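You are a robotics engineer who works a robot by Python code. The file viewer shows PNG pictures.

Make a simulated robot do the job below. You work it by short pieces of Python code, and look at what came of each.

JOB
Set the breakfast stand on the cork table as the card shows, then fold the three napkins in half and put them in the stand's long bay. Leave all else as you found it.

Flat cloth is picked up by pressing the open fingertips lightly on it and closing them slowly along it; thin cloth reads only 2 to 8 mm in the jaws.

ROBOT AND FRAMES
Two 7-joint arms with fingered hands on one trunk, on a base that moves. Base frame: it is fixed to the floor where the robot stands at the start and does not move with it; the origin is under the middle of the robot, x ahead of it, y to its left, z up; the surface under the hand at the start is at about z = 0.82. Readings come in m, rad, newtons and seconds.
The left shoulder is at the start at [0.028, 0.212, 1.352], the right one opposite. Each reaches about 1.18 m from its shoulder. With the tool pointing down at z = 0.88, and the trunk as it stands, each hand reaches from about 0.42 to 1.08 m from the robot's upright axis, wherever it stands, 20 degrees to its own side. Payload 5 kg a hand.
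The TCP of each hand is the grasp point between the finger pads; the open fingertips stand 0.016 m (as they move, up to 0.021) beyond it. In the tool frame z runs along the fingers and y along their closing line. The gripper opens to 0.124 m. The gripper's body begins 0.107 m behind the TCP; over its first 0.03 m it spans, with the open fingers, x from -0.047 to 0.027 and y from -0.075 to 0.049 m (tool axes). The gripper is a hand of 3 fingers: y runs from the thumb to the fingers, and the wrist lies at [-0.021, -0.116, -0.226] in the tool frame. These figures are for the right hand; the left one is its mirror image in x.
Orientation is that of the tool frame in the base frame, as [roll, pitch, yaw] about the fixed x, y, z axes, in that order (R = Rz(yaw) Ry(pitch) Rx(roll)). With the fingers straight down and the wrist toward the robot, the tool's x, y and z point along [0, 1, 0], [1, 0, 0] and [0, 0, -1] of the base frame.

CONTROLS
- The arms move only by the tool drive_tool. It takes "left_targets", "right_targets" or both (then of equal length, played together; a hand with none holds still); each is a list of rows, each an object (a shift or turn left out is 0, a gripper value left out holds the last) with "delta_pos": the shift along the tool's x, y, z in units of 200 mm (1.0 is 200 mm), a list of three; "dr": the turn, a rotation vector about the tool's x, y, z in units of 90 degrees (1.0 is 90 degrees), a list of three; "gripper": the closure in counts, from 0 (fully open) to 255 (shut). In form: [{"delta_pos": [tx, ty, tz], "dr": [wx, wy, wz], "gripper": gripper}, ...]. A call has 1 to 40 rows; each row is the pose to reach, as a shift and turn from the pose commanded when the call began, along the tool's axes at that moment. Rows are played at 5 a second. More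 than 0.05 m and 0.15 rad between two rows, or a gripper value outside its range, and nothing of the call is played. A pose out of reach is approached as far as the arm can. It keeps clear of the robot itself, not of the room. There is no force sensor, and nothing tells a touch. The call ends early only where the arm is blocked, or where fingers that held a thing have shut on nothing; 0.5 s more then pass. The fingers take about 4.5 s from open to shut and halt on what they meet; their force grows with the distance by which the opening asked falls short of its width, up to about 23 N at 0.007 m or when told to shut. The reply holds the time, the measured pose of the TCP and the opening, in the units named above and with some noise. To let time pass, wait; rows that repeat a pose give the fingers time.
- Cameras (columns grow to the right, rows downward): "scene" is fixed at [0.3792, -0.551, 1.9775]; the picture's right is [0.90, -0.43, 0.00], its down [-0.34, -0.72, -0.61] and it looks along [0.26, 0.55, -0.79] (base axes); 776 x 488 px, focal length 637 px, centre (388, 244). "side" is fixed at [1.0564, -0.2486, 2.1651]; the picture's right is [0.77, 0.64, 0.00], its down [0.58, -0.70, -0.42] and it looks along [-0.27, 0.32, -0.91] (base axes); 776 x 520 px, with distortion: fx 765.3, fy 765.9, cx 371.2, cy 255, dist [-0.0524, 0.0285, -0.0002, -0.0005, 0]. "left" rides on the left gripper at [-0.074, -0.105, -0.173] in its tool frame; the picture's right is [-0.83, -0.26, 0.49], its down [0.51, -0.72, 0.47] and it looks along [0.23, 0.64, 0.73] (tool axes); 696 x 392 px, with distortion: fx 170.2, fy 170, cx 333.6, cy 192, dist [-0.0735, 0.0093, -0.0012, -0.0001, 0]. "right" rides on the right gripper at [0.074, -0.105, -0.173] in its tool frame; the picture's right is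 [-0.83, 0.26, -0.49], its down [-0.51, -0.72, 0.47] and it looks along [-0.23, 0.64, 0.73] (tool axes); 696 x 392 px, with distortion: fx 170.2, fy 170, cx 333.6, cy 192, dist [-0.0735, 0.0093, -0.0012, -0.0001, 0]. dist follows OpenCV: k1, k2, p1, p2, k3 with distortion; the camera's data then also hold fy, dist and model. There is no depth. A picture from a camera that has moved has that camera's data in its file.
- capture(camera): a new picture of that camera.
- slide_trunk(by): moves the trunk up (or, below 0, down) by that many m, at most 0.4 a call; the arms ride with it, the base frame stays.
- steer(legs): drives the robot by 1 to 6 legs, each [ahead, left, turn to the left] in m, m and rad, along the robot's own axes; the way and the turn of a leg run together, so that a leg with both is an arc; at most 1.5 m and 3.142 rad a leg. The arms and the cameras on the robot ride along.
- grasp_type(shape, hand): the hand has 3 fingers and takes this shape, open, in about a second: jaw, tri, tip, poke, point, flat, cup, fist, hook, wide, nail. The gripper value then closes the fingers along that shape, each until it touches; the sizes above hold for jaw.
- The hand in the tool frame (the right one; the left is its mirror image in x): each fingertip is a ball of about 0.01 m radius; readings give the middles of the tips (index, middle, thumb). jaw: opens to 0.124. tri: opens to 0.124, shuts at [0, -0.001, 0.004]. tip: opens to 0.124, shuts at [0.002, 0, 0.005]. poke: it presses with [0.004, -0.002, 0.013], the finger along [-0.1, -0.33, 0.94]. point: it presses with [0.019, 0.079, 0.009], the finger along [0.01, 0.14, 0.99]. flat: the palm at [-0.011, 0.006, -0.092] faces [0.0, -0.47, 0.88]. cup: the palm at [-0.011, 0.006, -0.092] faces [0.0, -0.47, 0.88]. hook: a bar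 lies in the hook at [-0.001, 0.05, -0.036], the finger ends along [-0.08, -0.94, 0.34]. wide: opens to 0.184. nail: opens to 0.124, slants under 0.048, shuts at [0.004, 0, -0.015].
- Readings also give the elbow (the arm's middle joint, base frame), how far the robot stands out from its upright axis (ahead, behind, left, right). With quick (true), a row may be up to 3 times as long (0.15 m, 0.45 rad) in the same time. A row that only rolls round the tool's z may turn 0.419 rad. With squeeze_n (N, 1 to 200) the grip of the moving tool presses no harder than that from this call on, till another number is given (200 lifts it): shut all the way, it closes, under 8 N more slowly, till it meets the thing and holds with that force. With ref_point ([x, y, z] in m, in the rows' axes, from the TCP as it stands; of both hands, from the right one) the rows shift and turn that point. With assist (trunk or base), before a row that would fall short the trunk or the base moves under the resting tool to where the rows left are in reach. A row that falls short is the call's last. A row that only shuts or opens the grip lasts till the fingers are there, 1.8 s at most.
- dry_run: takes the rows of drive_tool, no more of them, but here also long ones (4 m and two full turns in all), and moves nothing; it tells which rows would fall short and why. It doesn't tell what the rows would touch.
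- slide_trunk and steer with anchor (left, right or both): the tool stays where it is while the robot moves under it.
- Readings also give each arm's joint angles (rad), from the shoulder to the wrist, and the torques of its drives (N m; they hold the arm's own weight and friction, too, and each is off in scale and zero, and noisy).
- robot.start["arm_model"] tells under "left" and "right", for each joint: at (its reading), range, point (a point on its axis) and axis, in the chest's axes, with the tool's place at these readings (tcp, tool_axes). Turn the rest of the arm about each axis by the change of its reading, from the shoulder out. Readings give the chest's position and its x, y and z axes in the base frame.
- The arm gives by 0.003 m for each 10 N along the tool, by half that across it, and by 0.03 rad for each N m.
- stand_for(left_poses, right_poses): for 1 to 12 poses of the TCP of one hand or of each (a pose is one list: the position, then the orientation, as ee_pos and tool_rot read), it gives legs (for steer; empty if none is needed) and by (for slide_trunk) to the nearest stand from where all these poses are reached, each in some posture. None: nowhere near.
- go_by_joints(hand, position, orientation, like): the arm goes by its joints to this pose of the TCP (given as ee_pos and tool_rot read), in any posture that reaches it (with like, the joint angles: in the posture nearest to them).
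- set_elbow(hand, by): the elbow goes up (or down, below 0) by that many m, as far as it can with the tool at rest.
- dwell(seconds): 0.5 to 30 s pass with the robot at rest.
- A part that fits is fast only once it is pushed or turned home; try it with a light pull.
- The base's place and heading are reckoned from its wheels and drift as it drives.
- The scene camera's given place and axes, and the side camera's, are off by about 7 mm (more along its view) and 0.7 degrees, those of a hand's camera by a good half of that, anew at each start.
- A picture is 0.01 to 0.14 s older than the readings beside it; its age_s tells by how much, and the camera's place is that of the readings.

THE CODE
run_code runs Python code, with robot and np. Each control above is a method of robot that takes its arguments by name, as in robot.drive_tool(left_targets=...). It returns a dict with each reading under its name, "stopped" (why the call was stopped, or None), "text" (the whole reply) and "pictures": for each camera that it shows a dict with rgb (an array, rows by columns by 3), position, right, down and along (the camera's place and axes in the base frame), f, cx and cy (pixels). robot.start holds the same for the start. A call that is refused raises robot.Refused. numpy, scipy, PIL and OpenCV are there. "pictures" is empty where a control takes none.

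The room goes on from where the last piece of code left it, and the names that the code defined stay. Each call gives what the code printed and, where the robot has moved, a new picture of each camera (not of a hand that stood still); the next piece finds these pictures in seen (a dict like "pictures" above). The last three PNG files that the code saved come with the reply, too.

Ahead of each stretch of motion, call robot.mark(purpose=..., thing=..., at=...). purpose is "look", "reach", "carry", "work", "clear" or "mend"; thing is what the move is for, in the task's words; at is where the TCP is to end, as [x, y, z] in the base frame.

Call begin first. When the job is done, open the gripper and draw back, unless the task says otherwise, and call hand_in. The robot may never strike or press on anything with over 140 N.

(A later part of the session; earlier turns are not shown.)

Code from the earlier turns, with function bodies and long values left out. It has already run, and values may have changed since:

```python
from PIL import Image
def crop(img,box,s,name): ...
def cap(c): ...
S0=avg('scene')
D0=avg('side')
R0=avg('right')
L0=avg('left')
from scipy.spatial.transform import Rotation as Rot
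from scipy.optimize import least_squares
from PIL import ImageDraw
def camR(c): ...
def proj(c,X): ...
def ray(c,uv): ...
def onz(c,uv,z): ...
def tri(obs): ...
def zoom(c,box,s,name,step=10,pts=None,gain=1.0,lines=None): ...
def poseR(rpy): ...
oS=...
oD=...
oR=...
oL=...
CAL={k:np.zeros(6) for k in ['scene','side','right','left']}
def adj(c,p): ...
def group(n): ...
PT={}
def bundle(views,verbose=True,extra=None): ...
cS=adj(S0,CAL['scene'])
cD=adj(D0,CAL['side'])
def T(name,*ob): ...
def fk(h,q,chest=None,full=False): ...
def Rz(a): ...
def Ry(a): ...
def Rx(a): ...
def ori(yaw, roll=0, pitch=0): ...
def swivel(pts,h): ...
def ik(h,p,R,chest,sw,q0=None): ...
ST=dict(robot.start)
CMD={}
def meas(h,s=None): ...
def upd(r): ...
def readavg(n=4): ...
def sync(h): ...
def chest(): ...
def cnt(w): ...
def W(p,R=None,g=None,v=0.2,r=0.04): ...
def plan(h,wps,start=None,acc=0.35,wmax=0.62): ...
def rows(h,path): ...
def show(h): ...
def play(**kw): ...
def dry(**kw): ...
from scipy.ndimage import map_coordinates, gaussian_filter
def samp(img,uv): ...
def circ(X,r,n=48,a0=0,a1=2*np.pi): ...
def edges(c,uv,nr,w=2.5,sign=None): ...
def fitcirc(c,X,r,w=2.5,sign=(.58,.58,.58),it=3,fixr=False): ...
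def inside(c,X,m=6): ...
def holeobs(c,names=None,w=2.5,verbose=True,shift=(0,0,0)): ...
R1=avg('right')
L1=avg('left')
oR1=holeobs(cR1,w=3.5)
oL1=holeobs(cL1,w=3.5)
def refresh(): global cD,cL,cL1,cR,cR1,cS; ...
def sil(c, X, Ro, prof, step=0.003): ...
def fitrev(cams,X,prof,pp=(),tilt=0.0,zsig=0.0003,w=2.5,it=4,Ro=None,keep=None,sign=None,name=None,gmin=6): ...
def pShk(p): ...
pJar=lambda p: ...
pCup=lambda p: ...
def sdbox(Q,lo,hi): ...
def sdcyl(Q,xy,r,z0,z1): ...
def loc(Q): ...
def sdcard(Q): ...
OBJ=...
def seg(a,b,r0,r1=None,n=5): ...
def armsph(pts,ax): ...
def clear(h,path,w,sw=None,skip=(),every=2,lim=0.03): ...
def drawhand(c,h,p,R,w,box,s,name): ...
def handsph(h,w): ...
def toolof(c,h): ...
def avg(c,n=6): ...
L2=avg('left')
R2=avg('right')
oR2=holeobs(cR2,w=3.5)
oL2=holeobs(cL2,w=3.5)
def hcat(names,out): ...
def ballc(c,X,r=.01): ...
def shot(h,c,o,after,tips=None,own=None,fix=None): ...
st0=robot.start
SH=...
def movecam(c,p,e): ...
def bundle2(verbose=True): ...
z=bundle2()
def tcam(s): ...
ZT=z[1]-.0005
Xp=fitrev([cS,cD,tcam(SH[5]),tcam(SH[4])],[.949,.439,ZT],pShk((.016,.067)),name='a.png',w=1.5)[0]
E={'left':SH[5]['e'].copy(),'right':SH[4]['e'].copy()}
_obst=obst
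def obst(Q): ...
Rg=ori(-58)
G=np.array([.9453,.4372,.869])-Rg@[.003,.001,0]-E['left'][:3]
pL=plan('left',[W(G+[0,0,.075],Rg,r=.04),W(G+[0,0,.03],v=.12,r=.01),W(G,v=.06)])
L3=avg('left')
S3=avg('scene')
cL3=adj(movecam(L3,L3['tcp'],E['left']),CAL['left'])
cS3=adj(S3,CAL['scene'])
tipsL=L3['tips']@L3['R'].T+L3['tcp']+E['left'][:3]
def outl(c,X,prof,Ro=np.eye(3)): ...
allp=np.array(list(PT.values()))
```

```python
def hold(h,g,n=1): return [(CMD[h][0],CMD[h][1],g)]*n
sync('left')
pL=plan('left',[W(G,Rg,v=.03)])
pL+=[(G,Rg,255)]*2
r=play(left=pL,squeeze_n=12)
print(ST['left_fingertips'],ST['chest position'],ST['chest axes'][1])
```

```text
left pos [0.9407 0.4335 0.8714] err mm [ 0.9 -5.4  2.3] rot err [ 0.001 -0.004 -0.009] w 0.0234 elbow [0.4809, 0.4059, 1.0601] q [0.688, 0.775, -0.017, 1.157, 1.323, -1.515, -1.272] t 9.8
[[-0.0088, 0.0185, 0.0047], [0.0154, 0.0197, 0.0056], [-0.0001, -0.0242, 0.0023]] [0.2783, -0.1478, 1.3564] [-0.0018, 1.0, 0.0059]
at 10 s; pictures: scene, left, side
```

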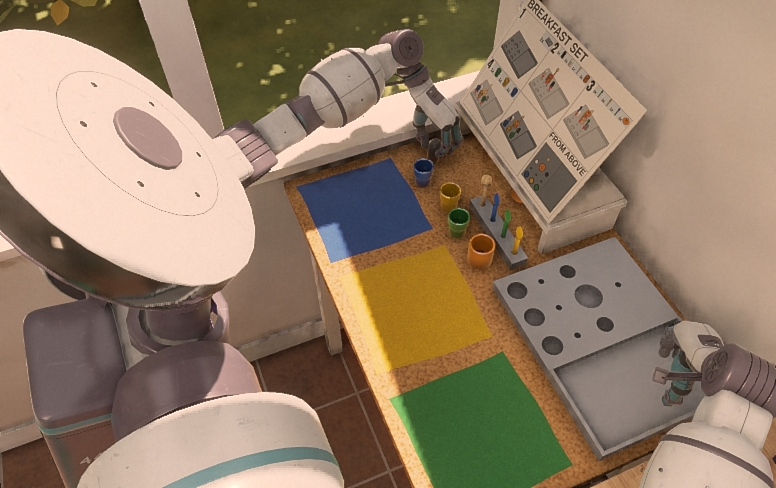

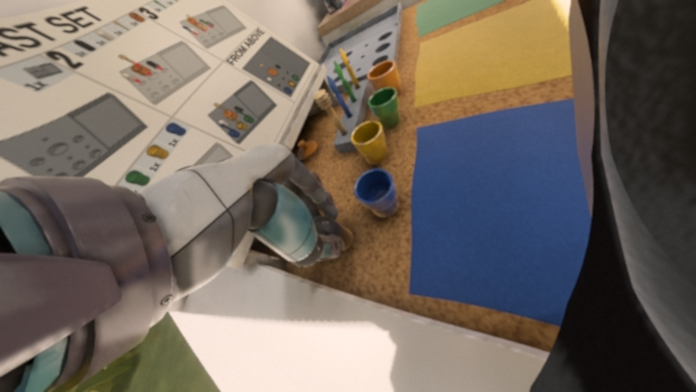

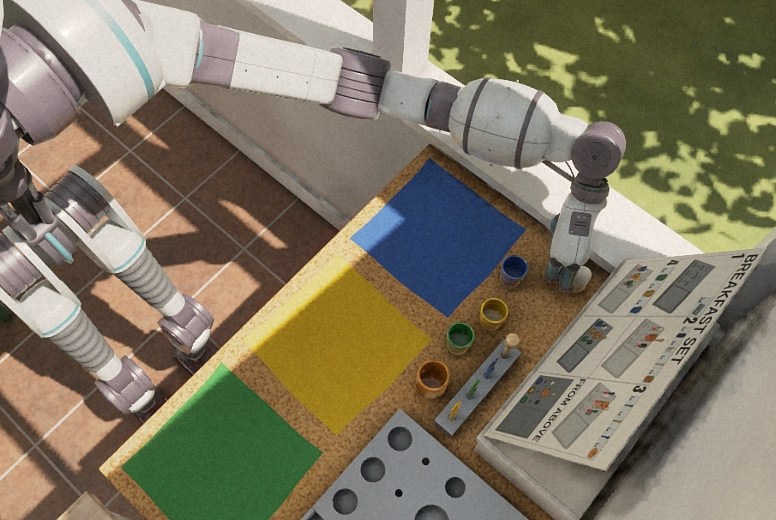

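```python
print(ST['left_joint torques'],ST['stands out'])
p,R,pts,ax=fk('left',ST['left_joint angles'],chest(),True); print(pts,ax[5])
Sx=armsph(pts,ax); print('max y arm',(Sx[:,1]+Sx[:,3]).round(3))
J=np.array([np.cross(ax[i],pts[5]-pts[i]) for i in range(7)]); print('torque per N of +y push at wrist',J[:,1])
L3=avg('left'); S3=avg('scene'); D3=avg('side')
cL3=adj(movecam(L3,L3['tcp'],E['left']),CAL['left']); cS3=adj(S3,CAL['scene']); cD3=adj(D3,CAL['side'])
zoom(cS3,(330,10,490,190),6,'a.png',step=0,gain=1.3)
zoom(cD3,(430,50,680,320),4,'b.png',step=0,gain=1.2)
zoom(cL3,(0,150,696,392),2.5,'c.png',step=0,gain=1.2)
```

```text
[27.53, 47.43, 20.72, -2.54, 1.39, -0.06, 0.62] [0.82, 0.26, 0.76, 0.6]
[[ 0.2975 -0.0198  1.3525]
 [ 0.2974  0.064   1.353 ]
 [ 0.3423  0.1651  1.2616]
 [ 0.4796  0.4004  1.0635]
 [ 0.6115  0.4621  1.0557]
 [ 0.8976  0.5435  1.0968]
 [ 0.9152  0.5153  1.0529]] [ 0.1462 -0.8041  0.5762]
max y arm [0.245 0.3   0.355 0.41  0.465 0.482 0.46  0.439 0.46  0.476 0.491 0.507 0.522 0.572 0.583 0.593 0.616 0.596 0.575]
torque per N of +y push at wrist [-0.0031  0.4943  0.3023 -0.2773  0.      0.     -0.    ]
at 10 s; pictures: a.png, b.png, c.png
```

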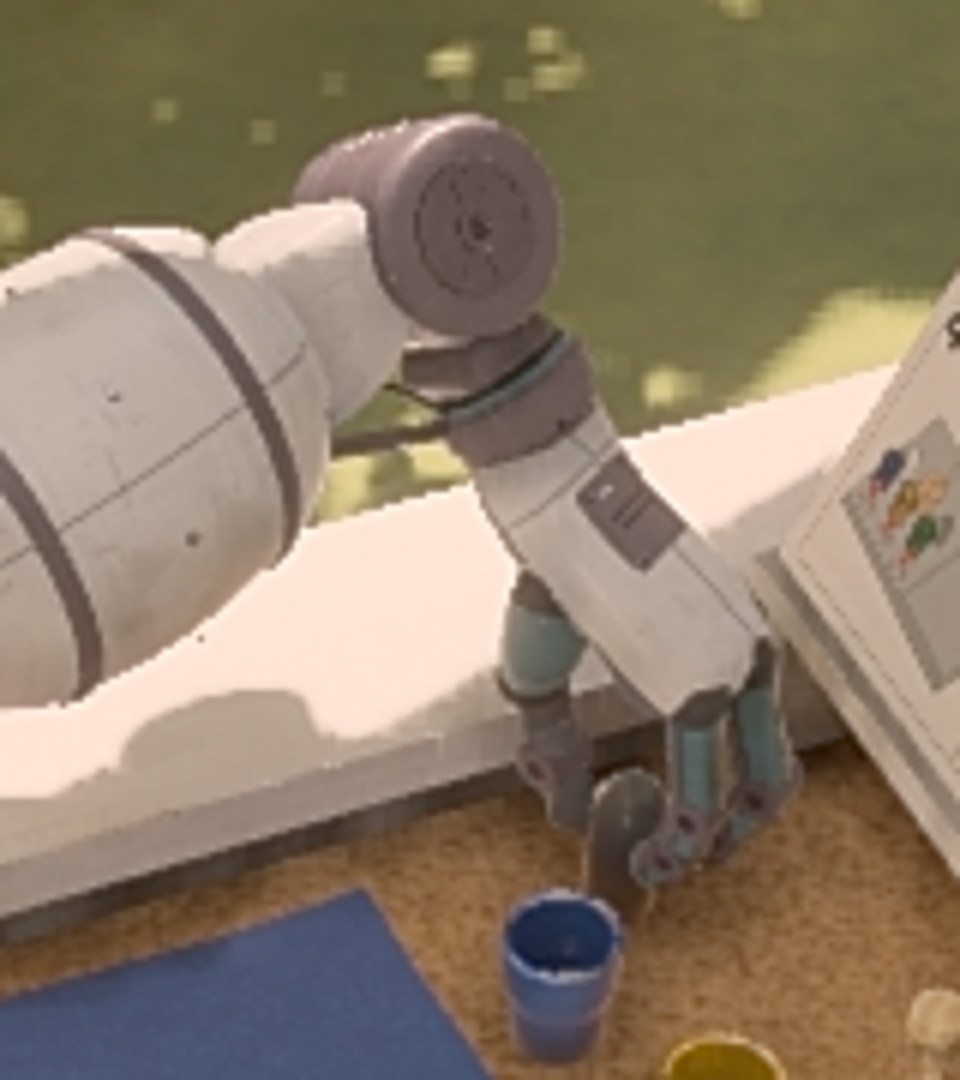

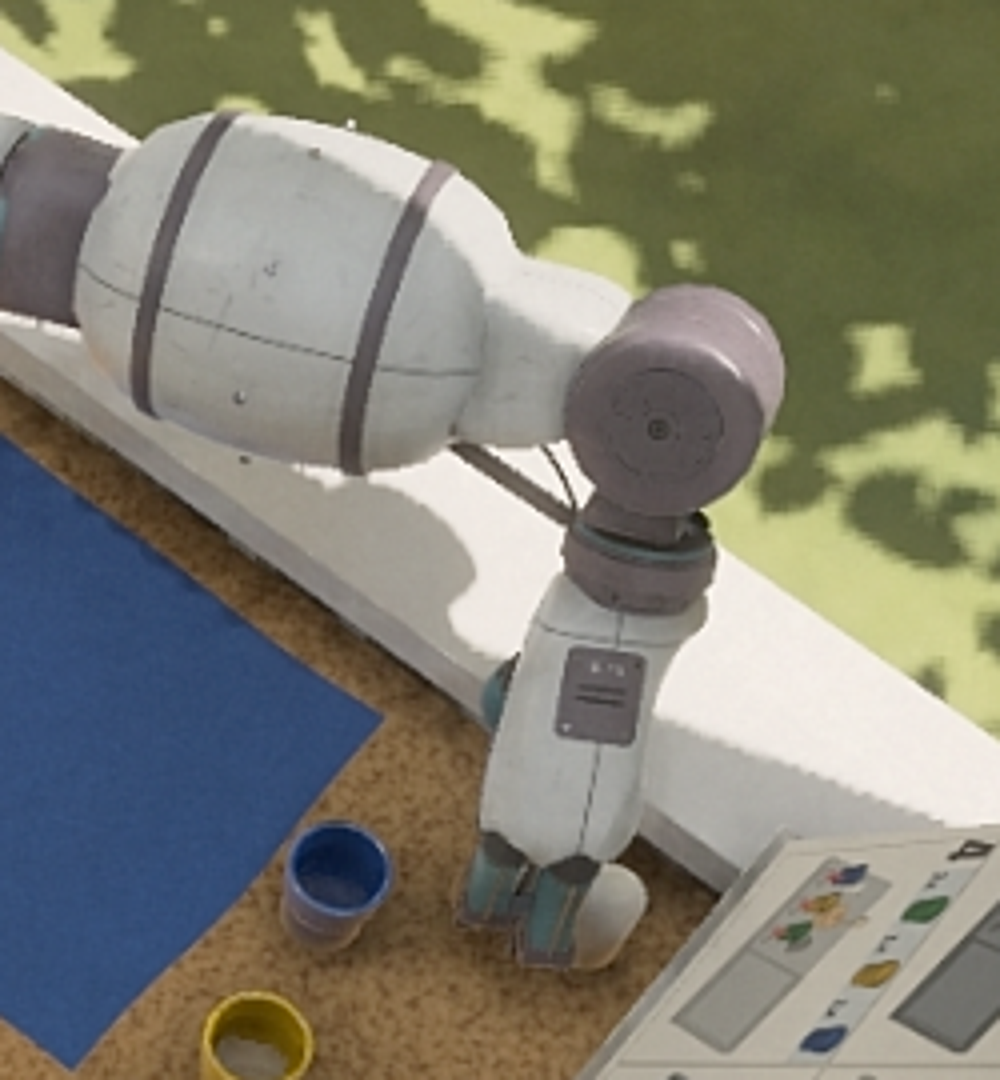

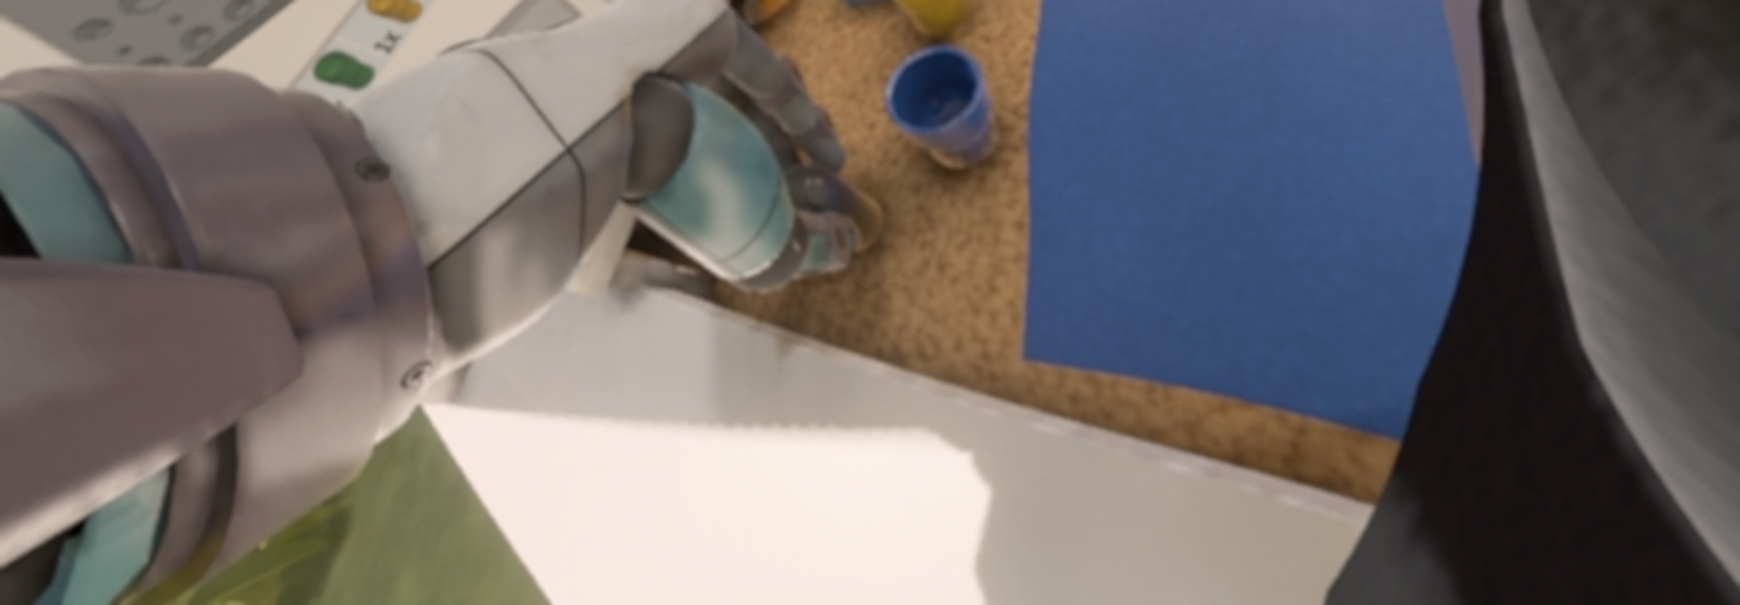

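```python
_obst2=obst
def obst(Q):
    o=_obst2(Q); o['pane']=0.606-Q[...,1]; return o
pm,Rm=meas('left')
CMD['left']=(G+[-.0008,.005,-.0017],Rot.from_rotvec([-.003,.004,.009]).as_matrix()@Rg)
# part in the tool frame (base of the part), from where it stood
HELD=dict(off=Rm.T@(np.array([.9453,.4372,.823])-pm-E['left'][:3]),Ro=Rm.T.copy()); print(HELD['off'])
ZS=.848
def over(n,R,dz,h='left'): return np.array([PT[n][0],PT[n][1],ZS+dz])-R@HELD['off']-E[h][:3]
Rp=ori(-35); H1=over('hP',Rp,.007)
pL=[(pm+[0,0,.001],Rm,255)]+plan('left',[W(pm+[0,-.012,.075],Rm,v=.12,r=.04),W([.925,.30,1.02],ori(-45),r=.1),W([1.0,-.09,1.0],Rp,r=.08),W(H1+[0,0,.03],Rp,v=.15,r=.02),W(H1,v=.06)],start=(pm+[0,0,.001],Rm))
OBJ.pop('pep'); clear('left',pL[2:],.025,lim=.05)
robot.mark(purpose='carry',thing='pepper shaker',at=H1.tolist())
r=play(left=pL); print(ST['chest position'],ST['left_joint torques'])
```

```text
[ 0.0048 -0.0042  0.0483]
left rows 23 sw 42 ik err 0.0 q end [ 0.95  0.35 -0.75  1.55  0.66 -1.22  0.12] [(('arm', 'pane'), -0.005, 0), (('hand', 'salt'), 0.017, 0), (('hand', 'cupB'), 0.031, 0), (('hand', 'shelf'), 0.041, 0), (('hand', 'stand'), 0.041, 22), (('hand', 'sill'), 0.045, 0), (('hand', 'card'), 0.048, 0)]
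left pos [ 1.0368 -0.1477  0.9043] err mm [-1.5 -1.3  0.9] rot err [-0.004 -0.005 -0.002] w 0.0225 elbow [0.6001, 0.1659, 0.99] q [0.866, 0.237, -0.588, 1.564, 0.55, -1.307, 0.005] t 15.2
[0.2799, -0.1399, 1.3561] [41.41, 0.58, 9.28, 14.31, -0.19, 1.16, 0.47]
at 15 s; pictures: scene, right, left, side
```

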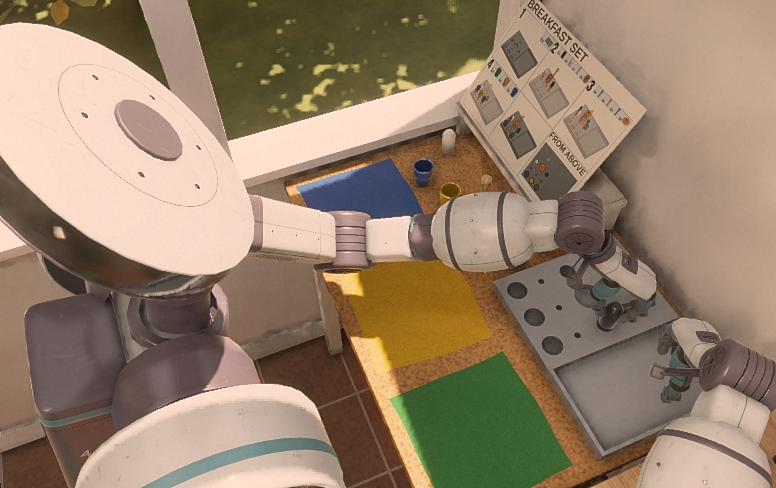

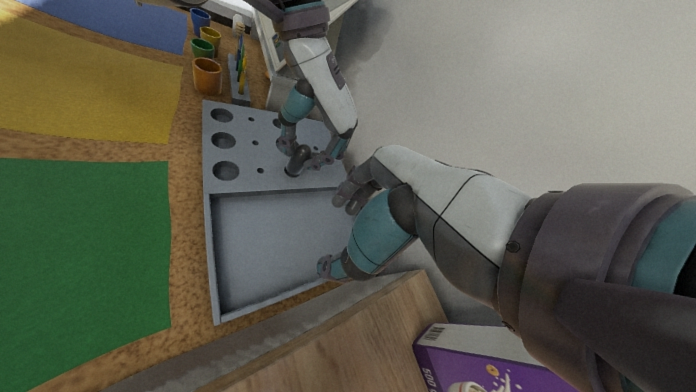

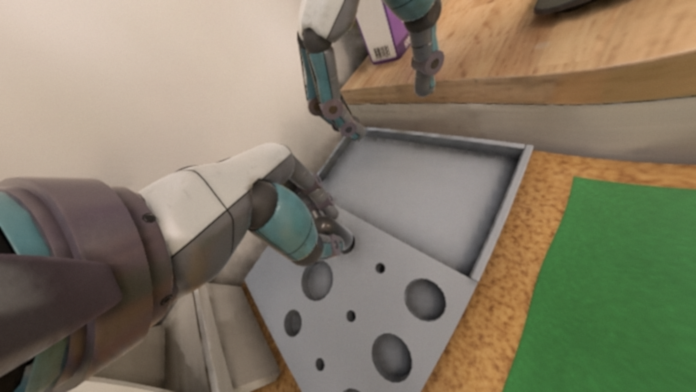

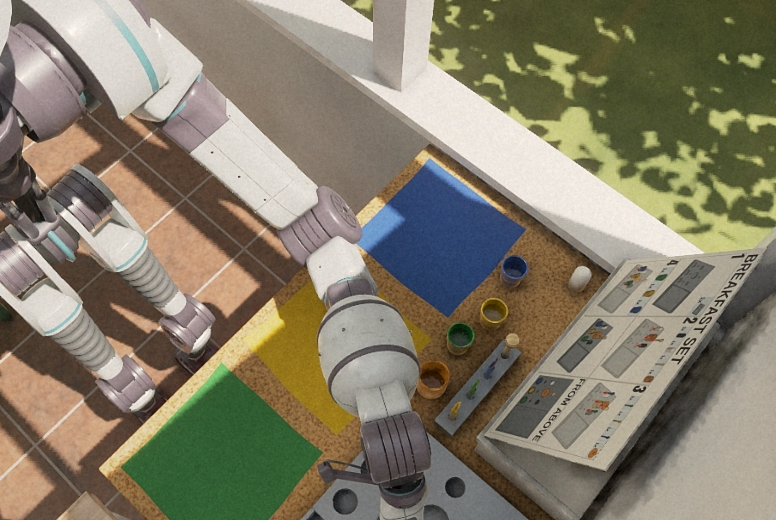

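```python
def localize(h,c,names=None,extra=None,verbose=True,w=3.5,sig=(.002,.003)):
    e=E[h].copy(); p=c['tcp']; mk=lambda e:adj(movecam(c,p,e),CAL[h])
    o={}
    for it in range(2):
        cc=mk(e); o=holeobs(cc,names,w if it==0 else 2,verbose=verbose and it==1) if names!=[] else {}
        o.update(extra or {})
        if not o: break
        X=np.array([PT[k] for k in o]); uv=np.array(list(o.values()))
        s=least_squares(lambda x:np.r_[(proj(mk(x),X)-uv).ravel()/.3,(x-E[h])/np.repeat(sig,3)],e,loss='soft_l1',x_scale=.001); e=s.x
    if o: print(h,'e',e,'n',len(o),'rms',np.sqrt((s.fun[:-6]**2).mean()).round(2)*.3)
    cc=mk(e); cc['e']=e; cc['o']=o; cc['raw']=c; return cc
def fixed(k,n=6): return adj(avg(k,n),CAL[k])
def truepose(c):
    return c['tcp']+c['e'][:3],Rot.from_rotvec(c['e'][3:]).as_matrix()@c['R']
def views(cams,X,hw,name,prof=None,Ro=np.eye(3),circles=(),px=600,gain=1.4,pts=None):
    fs=[]
    for j,c in enumerate(cams):
        uv=proj(c,X)[0]; k=int(hw*c['f']/np.linalg.norm(np.array(X)-c['position']))+1; b=(int(uv[0])-k,int(uv[1])-k,int(uv[0])+k,int(uv[1])+k)
        P_=None if pts is None else proj(c,pts)
        zoom(c,b,px/(2*k),f't{j}.png',step=5 if k<30 else 10,gain=gain,pts=P_,lines=[proj(c,np.vstack([circ(x,r),circ(x,r)[:1]])) for x,r in circles]); fs.append(f't{j}.png')
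        if prof is not None:
            im=Image.open(fs[-1]); d=ImageDraw.Draw(im); s=px/(2*k)
            for u,v in outl(c,np.array(prof[0]),prof[1],Ro): x,y=(u+.5-b[0])*s,(v+.5-b[1])*s; d.ellipse([x-1.2,y-1.2,x+1.2,y+1.2],fill=(0,255,0))
            im.save(fs[-1])
    hcat(fs,name)
cl=localize('left',avg('left'),['hB','hY','hG','sB','sY','sG','hS']); cr=localize('right',avg('right'),['hB','hY','hG','sB','sY','sG']); cs=fixed('scene')
p,R=truepose(cl); X=p+R@HELD['off']; print(X,PT['hP'])
views([cl,cr,cs],X+[0,0,.02],.06,'a.png',(X,pShk((.016,.067))),circles=[(PT['hP'],.0175)])
views([cl,cr,cs],X+[0,0,.02],.06,'b.png',gain=1.8)
```

```text
hY [-0.1  0.1] 21.0 0.11;  hG [0.1 0.1] 20.8 0.11;  sB [-0.1 -0.1] 6.2 0.05;  sY [ 0.1 -0.1] 6.1 0.06;  sG [0.3 0.1] 5.9 0.07;  hS [-0.4 -0.4] 16.7 0.06;
left e [ 0.0006 -0.003   0.0032  0.0034 -0.0022  0.0017] n 6 rms 0.135
  hB [ 0.1 -0.1] 20.8 0.11;  hY [ 0. -0.] 21.0 0.11;  hG [ 0.1 -0.2] 21.0 0.1;  sB [-0.1  0.4] 6.0 0.09;  sY [-0.  0.] 6.0 0.07;  sG [-0.1  0.2] 6.2 0.07;
right e [-0.0041  0.0062 -0.0002  0.003   0.0003 -0.0036] n 6 rms 0.066
[ 1.0368 -0.1439  0.8591] [ 1.0401 -0.1425  0.8481]
at 15 s; pictures: a.png, b.png
```

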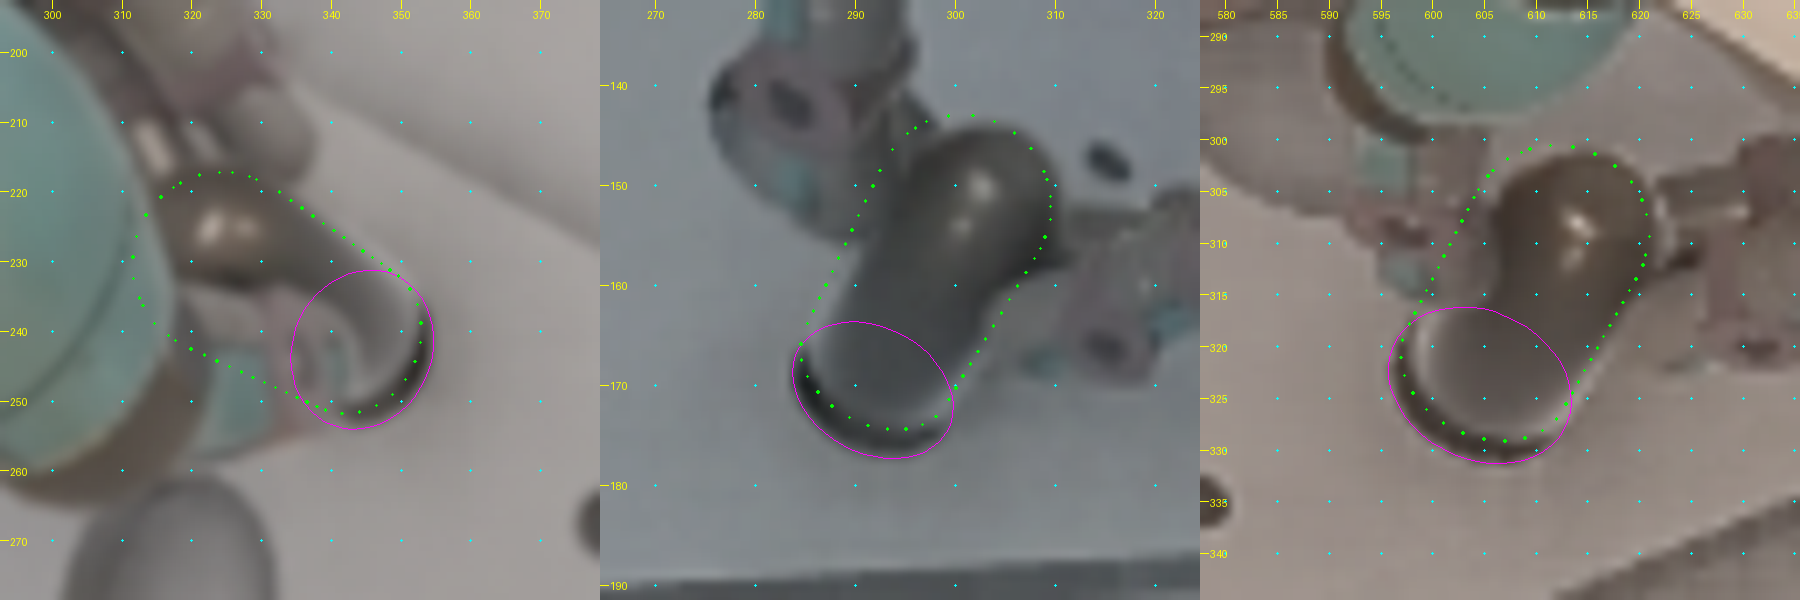

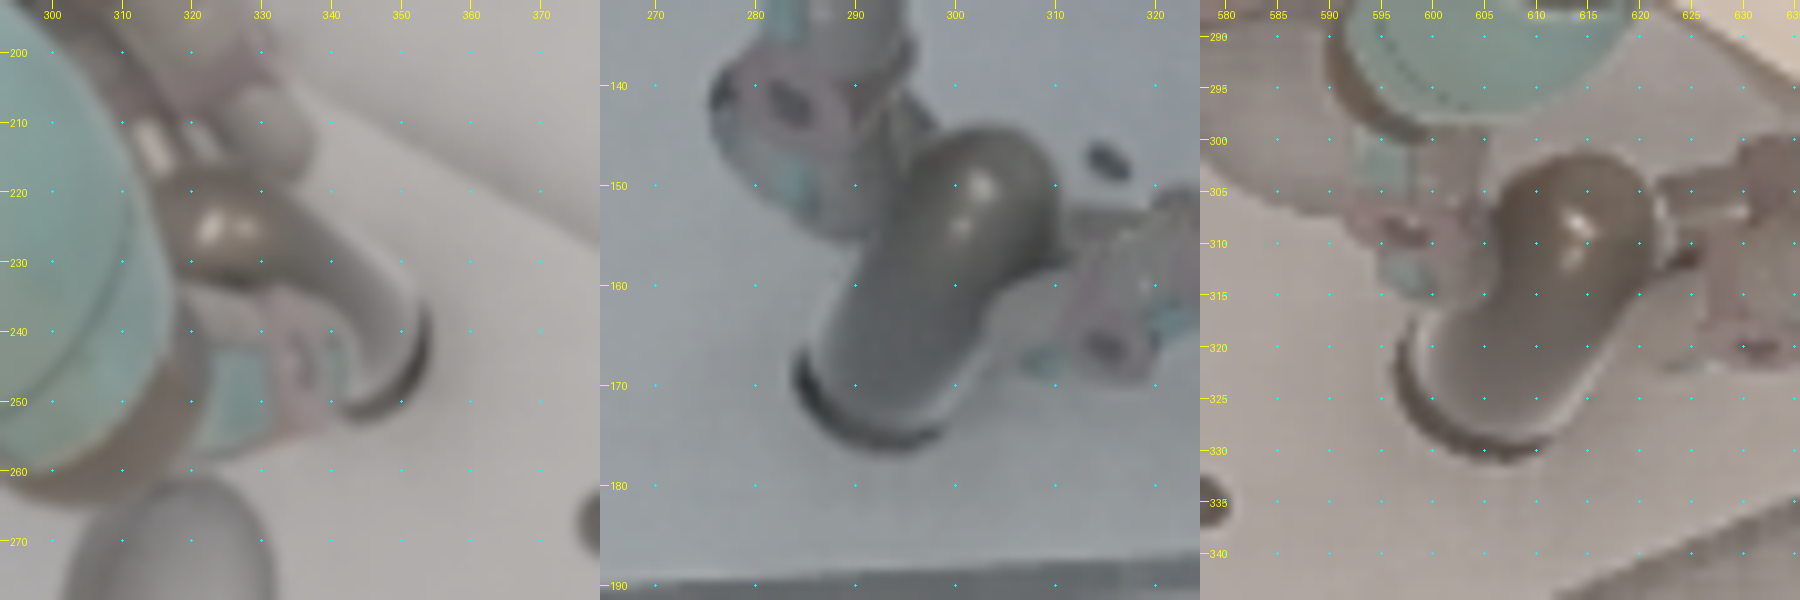

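```python
def keepP(j,Pb,uv):
    foot=Pb[:,2]<1e-4; dome=Pb[:,2]>.051
    if j==0: return (foot&(uv[:,1]>237)&(uv[:,0]>342))|((Pb[:,2]>.02)&(uv[:,0]>332)&(uv[:,1]<231))
    if j==1: return (foot&(uv[:,0]<298))|(dome&(uv[:,0]>298)&(uv[:,1]<152))
    return (foot&(uv[:,0]<611))|(dome&(uv[:,0]>608)&(uv[:,1]<305))
for zs in(.0015,.005):
    Xf,Ro,_=fitrev([cl,cr,cs],X+[.001,-.001,0],pShk((.016,.067)),tilt=.06,zsig=zs,w=1.6,keep=keepP,name='a.png')
    print('offset to hole mm',((PT['hP']-Xf)*1000).round(1))
print(ST['left_fingertips'], (np.array(ST['left_fingertips'])@R.T+p-Xf)@Ro)
```

```text
fit [ 1.0354 -0.1453  0.852 ] axis [0.1831 0.0281 0.9827] shape [] med res [(21, np.float64(0.29)), (29, np.float64(0.4)), (27, np.float64(0.11))]
offset to hole mm [ 4.8  2.8 -3.9]
fit [ 1.0354 -0.1452  0.8519] axis [0.1836 0.028  0.9826] shape [] med res [(21, np.float64(0.3)), (29, np.float64(0.4)), (27, np.float64(0.1))]
offset to hole mm [ 4.8  2.8 -3.8]
[[-0.0088, 0.0185, 0.0047], [0.0149, 0.02, 0.0054], [-0.0008, -0.0241, 0.0034]] [[ 0.0022 -0.0242  0.0515]
 [ 0.017  -0.0058  0.0542]
 [-0.0276  0.007   0.0479]]
at 15 s; pictures: a.png
```

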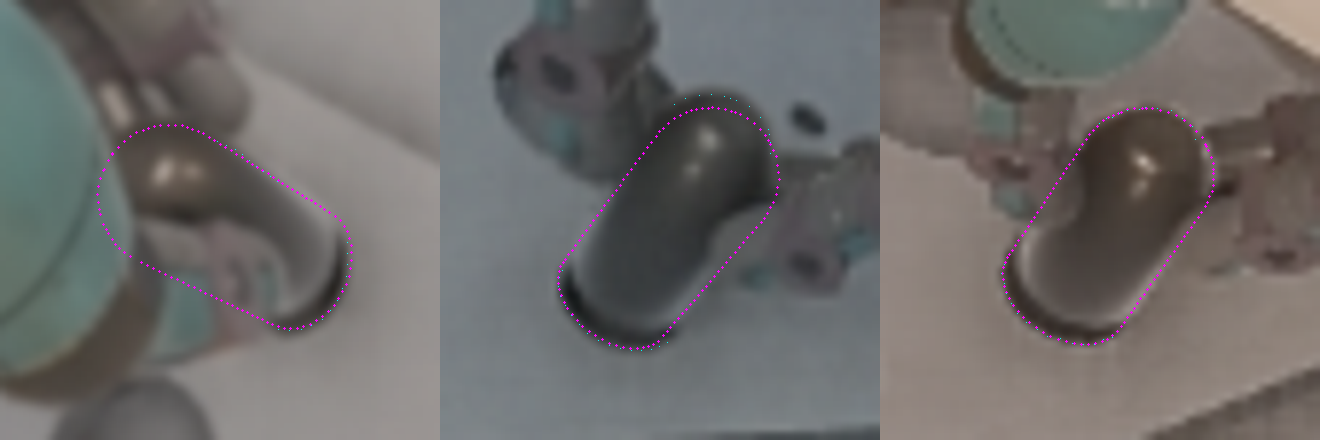

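```python
def edges(c,uv,nr,w=2.5,sign=None):
    if '_f' not in c: c['_f']=gaussian_filter(c['rgb'].astype(float),(0.4,0.4,0))
    img=c['_f']
    s=np.arange(-w-.5,w+.51,0.1); Pp=samp(img,uv[:,None,:]+s[None,:,None]*nr[:,None,:])
    G=Pp[:,10:]-Pp[:,:-10]; s2=s[5:-5]
    if callable(sign): sign=sign(c,uv)
    if sign is None: g=np.linalg.norm(G,axis=2)
    else:
        sg=np.array(sign,float); sg=np.broadcast_to(sg,(len(uv),3)); g=np.maximum((G*sg[:,None,:]).sum(2),0)
    k=g.argmax(1); off=np.zeros(len(uv))
    for i in range(len(uv)):
        m=(np.abs(s2-s2[k[i]])<1.3); ww=np.maximum(g[i,m]-0.6*g[i,k[i]],0)+1e-9; off[i]=(ww*s2[m]).sum()/ww.sum()
    return uv+off[:,None]*nr,g.max(1)
_last={}
def keepP(j,Pb,uv):
    foot=Pb[:,2]<1e-4; dome=Pb[:,2]>.051
    if j==0: m=(foot&(uv[:,1]>237)&(uv[:,0]>342))
    elif j==1: m=(foot&(uv[:,0]<298))|(dome&(uv[:,0]>298)&(uv[:,1]<152))
    else: m=(foot&(uv[:,0]<611))|(dome&(uv[:,0]>608)&(uv[:,1]<305))
    _last['s']=np.where(foot[m],-1,1)[:,None]*np.ones(3)*.58
    return m
for zs in(.001,.005):
    Xf,Ro,_=fitrev([cl,cr,cs],X+[.001,-.001,0],pShk((.016,.067)),tilt=.06,zsig=zs,w=1.6,keep=keepP,sign=lambda c,uv:_last['s'],name='a.png')
    print('offset to hole mm',((PT['hP']-Xf)*1000).round(1))
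    print((np.array(ST['left_fingertips'])@R.T+p-Xf)@Ro)
```

```text
fit [ 1.0377 -0.1451  0.8607] axis [ 0.0174 -0.049   0.9986] shape [] med res [(9, np.float64(0.04)), (26, np.float64(0.13)), (25, np.float64(0.13))]
offset to hole mm [  2.4   2.6 -12.6]
[[ 0.0088 -0.0208  0.0433]
 [ 0.0237 -0.0023  0.042 ]
 [-0.0215  0.0101  0.0423]]
fit [ 1.0375 -0.1452  0.8611] axis [ 0.0171 -0.0508  0.9986] shape [] med res [(9, np.float64(0.07)), (26, np.float64(0.1)), (25, np.float64(0.11))]
offset to hole mm [  2.6   2.7 -13. ]
[[ 0.0091 -0.0207  0.043 ]
 [ 0.0239 -0.0021  0.0417]
 [-0.0213  0.0103  0.0419]]
at 15 s; pictures: a.png
```

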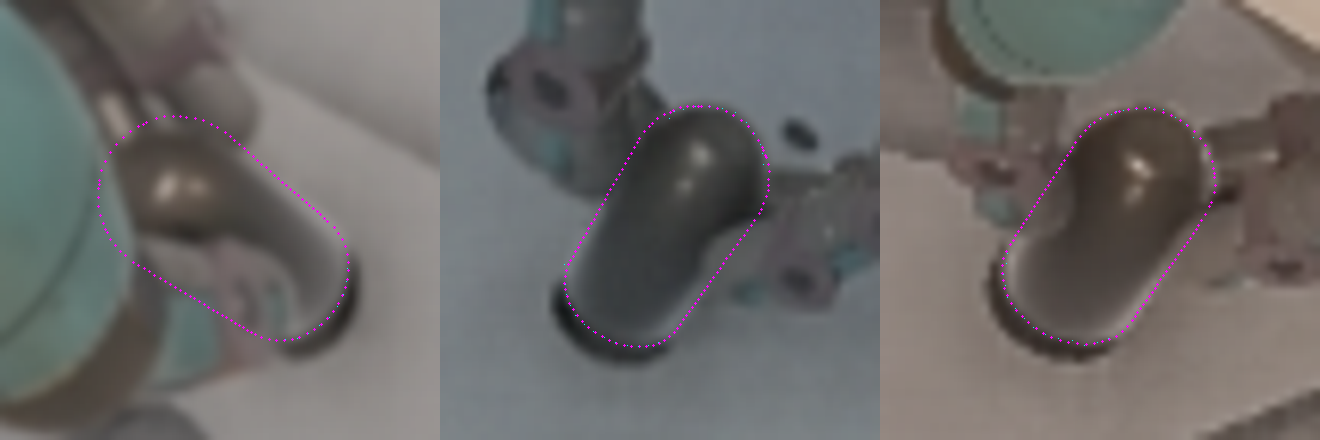

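```python
def upright(ax,frac=1.0):
    v=np.cross(ax,[0,0,1]); return Rot.from_rotvec(v/max(np.linalg.norm(v),1e-9)*np.arcsin(np.linalg.norm(v))*frac).as_matrix()
def corr(h,ptrue,Xf,d,Q=np.eye(3)):
    p0,R0_=CMD[h]; arm=ptrue-Xf; return p0+np.array(d)+Q@arm-arm,Q@R0_
def force(h,t0,t1=None):
    p,R,pts,ax=fk(h,ST[h+'_joint angles'],chest(),True); J=np.array([np.cross(ax[i],p-pts[i]) for i in range(7)])
    dt=np.array(t1 or ST[h+'_joint torques'])-np.array(t0); wt=1/np.array([1,1,.6,.6,.15,.15,.15])
    return -np.linalg.lstsq(J*wt[:,None],dt*wt,rcond=None)[0].round(1)
t0=ST['left_joint torques']
sync('left')
p1,R1_=corr('left',p,Xf,[.0024,.0025,-.006],upright(Ro[:,2],.8))
r=play(left=plan('left',[W(p1,R1_,v=.04,r=.003),W(p1+[0,0,-.011],v=.025)]))
print(force('left',t0),ST['left_joint torques'],ST['chest position'])
cl=localize('left',avg('left'),['hB','hY','hG','sB','sY','sG','hS'],verbose=False); cr=localize('right',avg('right'),['hB','hY','hG','sB','sY','sG'],verbose=False); cs=fixed('scene')
Xn=Xf+[.0024,.0025,-.017]
views([cl,cr,cs],Xn+[0,0,.02],.06,'a.png',(Xn,pShk((.016,.067))),circles=[(PT['hP'],.0175)])
views([cl,cr,cs],Xn+[0,0,.02],.06,'b.png',gain=1.8)
```

```text
left pos [ 1.0389 -0.1429  0.8871] err mm [ 0.3  0.4 -0.4] rot err [ 0.    -0.001 -0.001] w 0.0225 elbow [0.5879, 0.1699, 0.9821] q [0.834, 0.246, -0.572, 1.55, 0.571, -1.241, -0.019] t 16.5
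[ 0.4  0.4 -0.1] [40.97, 2.18, 8.77, 14.7, 0.01, 1.22, 0.55] [0.2799, -0.1399, 1.3561]
left e [ 0.0002 -0.0028  0.0034  0.0032 -0.0021  0.001 ] n 5 rms 0.129
right e [-0.004   0.0063 -0.0003  0.003   0.0002 -0.0036] n 6 rms 0.056999999999999995
at 17 s; pictures: scene, left, side, a.png, b.png
```

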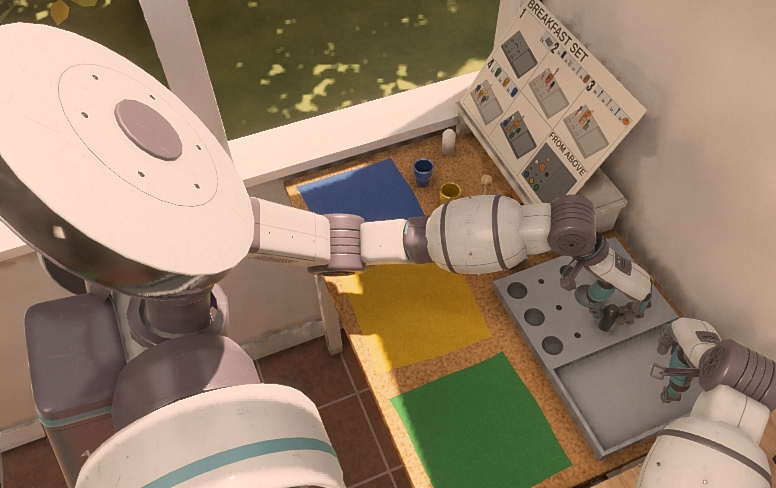

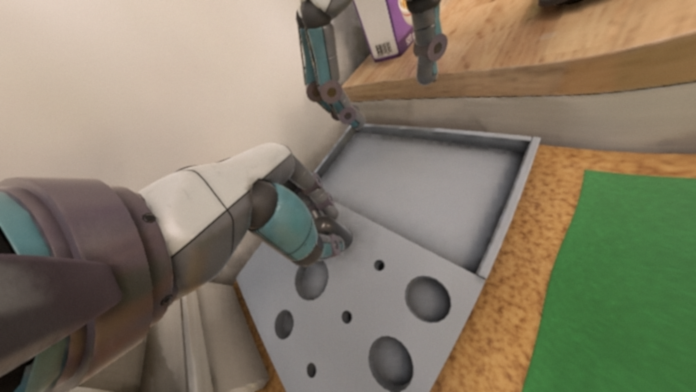

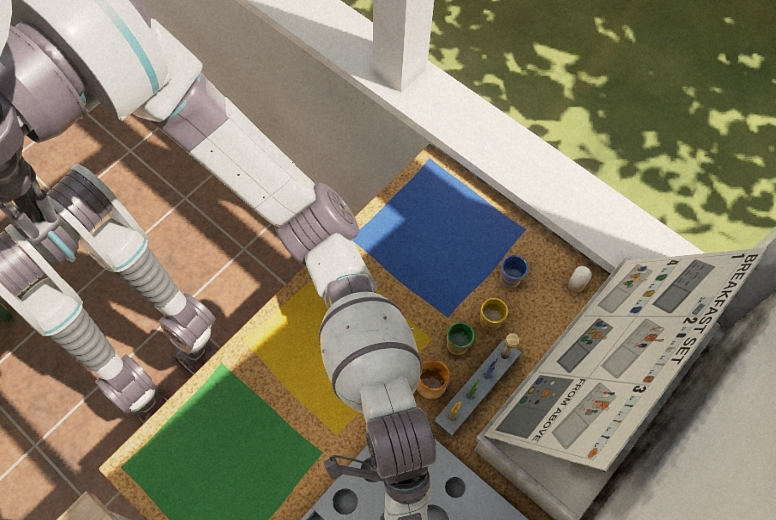

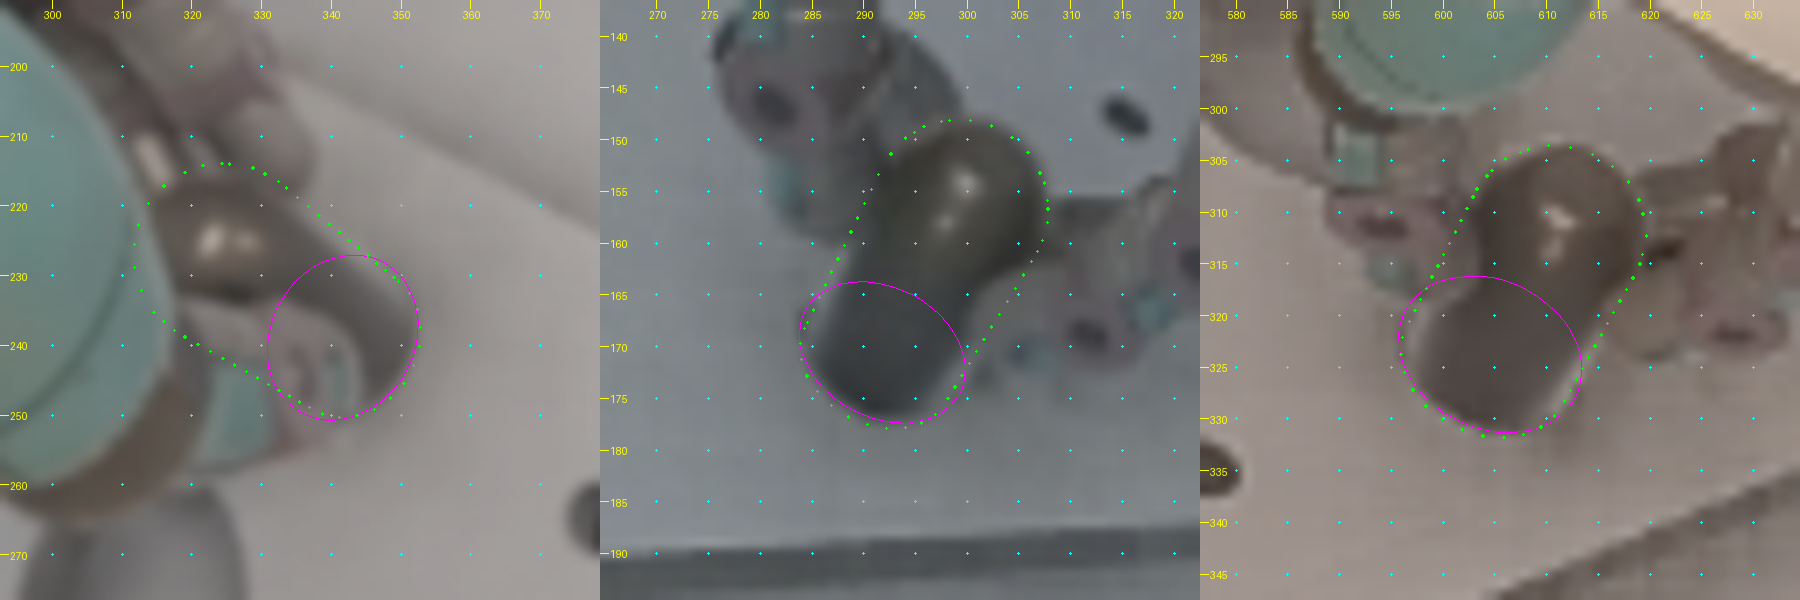

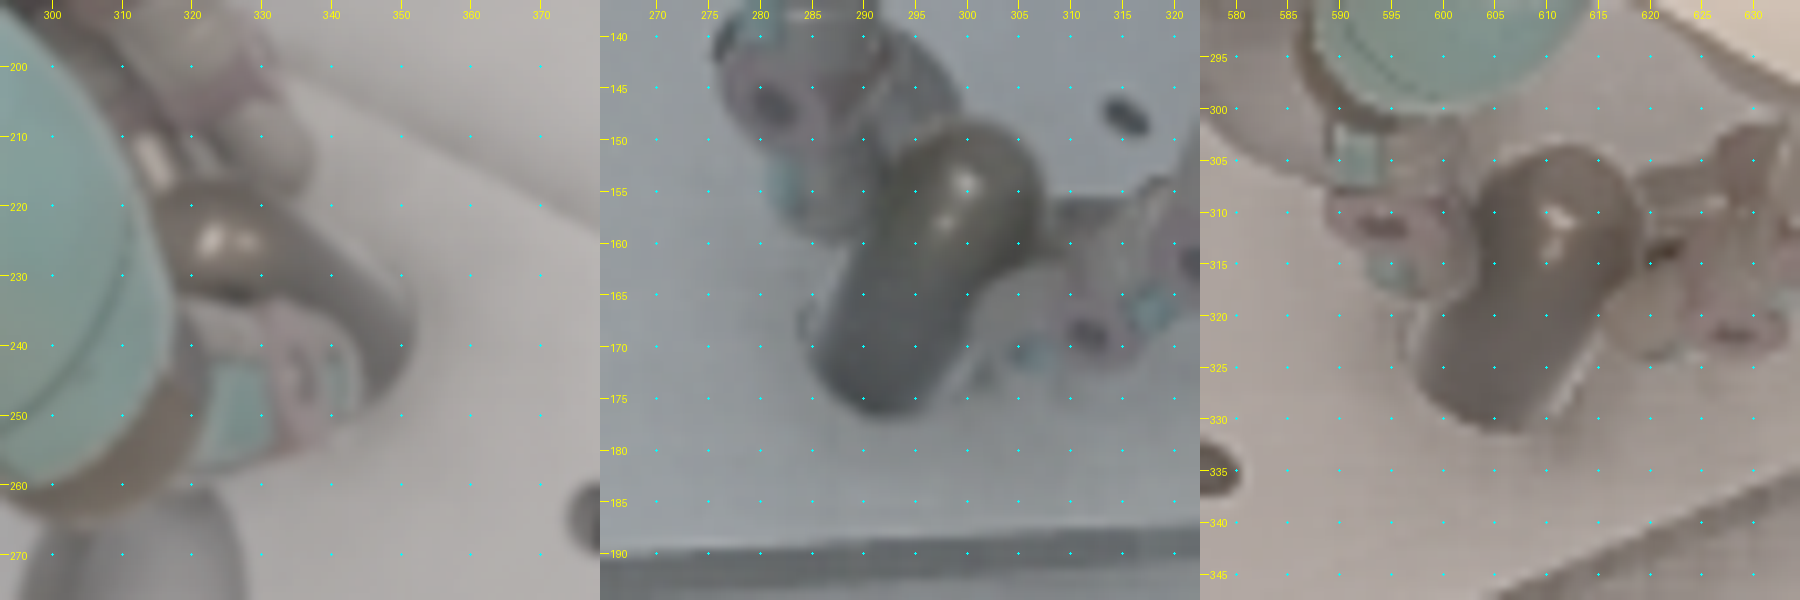

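```python
def down(h,dz,v=.03,t0=None,g=None):
    r=play(**{h:plan(h,[W(CMD[h][0]+[0,0,-dz],g=g,v=v)])}); F=force(h,t0) if t0 is not None else None; print('   F',F,ST[h+'_fingertips']); return F
t0=ST['left_joint torques']
F=down('left',.014,t0=t0); tot=.014
while F[2]<3 and tot<.022:
    F=down('left',.003,t0=t0); tot+=.003
print(tot)
```

```text
left pos [ 1.0382 -0.1425  0.875 ] err mm [-0.4  0.8  1.5] rot err [-0.001 -0.002 -0.001] w 0.0225 elbow [0.5839, 0.17, 0.9789] q [0.824, 0.246, -0.574, 1.538, 0.567, -1.218, -0.026] t 17.4
   F [-0.2 -0.7  2.1] [[-0.0088, 0.0185, 0.0047], [0.0149, 0.02, 0.0054], [-0.0008, -0.0241, 0.0034]]
left pos [ 1.0376 -0.1436  0.8739] err mm [-1.  -0.3  3.4] rot err [ 0.    -0.006 -0.   ] w 0.0225 elbow [0.584, 0.1701, 0.978] q [0.822, 0.246, -0.576, 1.536, 0.565, -1.215, -0.026] t 18.0
   F [-0.2 -1.6  6.5] [[-0.0088, 0.0185, 0.0047], [0.0149, 0.02, 0.0054], [-0.0008, -0.0241, 0.0034]]
0.017
at 18 s; pictures: scene, left, side
```

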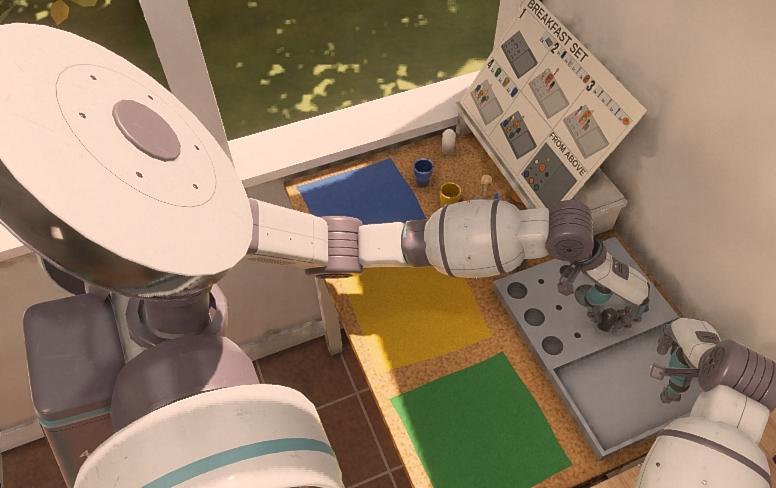

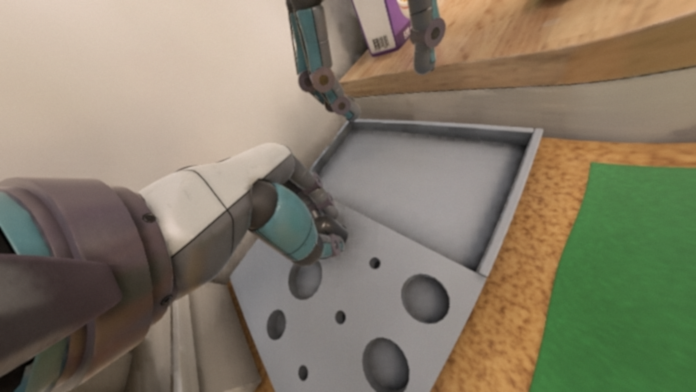

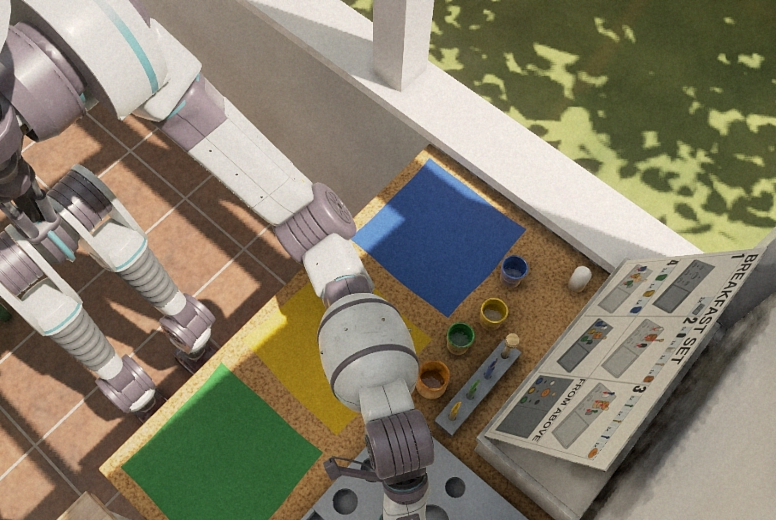

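```python
cl=localize('left',avg('left'),['hY','hG','sB','sY','sG','hS'],verbose=False); cr=localize('right',avg('right',10),['hB','hY','hG','sB','sY','sG'],verbose=False)
def ring(X,r): return np.vstack([circ(X,r),circ(X,r)[:1]])
c=tcam(SH[4])
zoom(c,(200,125,310,215),9,'t1.png',step=0,gain=1.5)
zoom(c,(200,125,310,215),9,'t2.png',step=0,gain=1.5,lines=[proj(c,ring(PT[n]-[0,0,.018],r_)) for n,r_ in(('hG',.0215),('hJ',.0295),('hP',.0175))]+[proj(c,np.linspace(PT['bFL'],PT['bBL'],20)-[0,0,d]) for d in(0,.01,.02)])
hcat(['t1.png','t2.png'],'a.png')
zoom(cl,(340,110,560,392),4,'b.png',step=0,gain=1.2,lines=[proj(cl,np.linspace(PT['bFR'],PT['bBR'],20)-[0,0,d]) for d in(0,.02)])
```

```text
left e [ 0.0002 -0.0028  0.0037  0.0029 -0.0022  0.0013] n 5 rms 0.11399999999999999
right e [-0.0039  0.0064 -0.0002  0.0031  0.0003 -0.0034] n 6 rms 0.063
at 18 s; pictures: a.png, b.png
```

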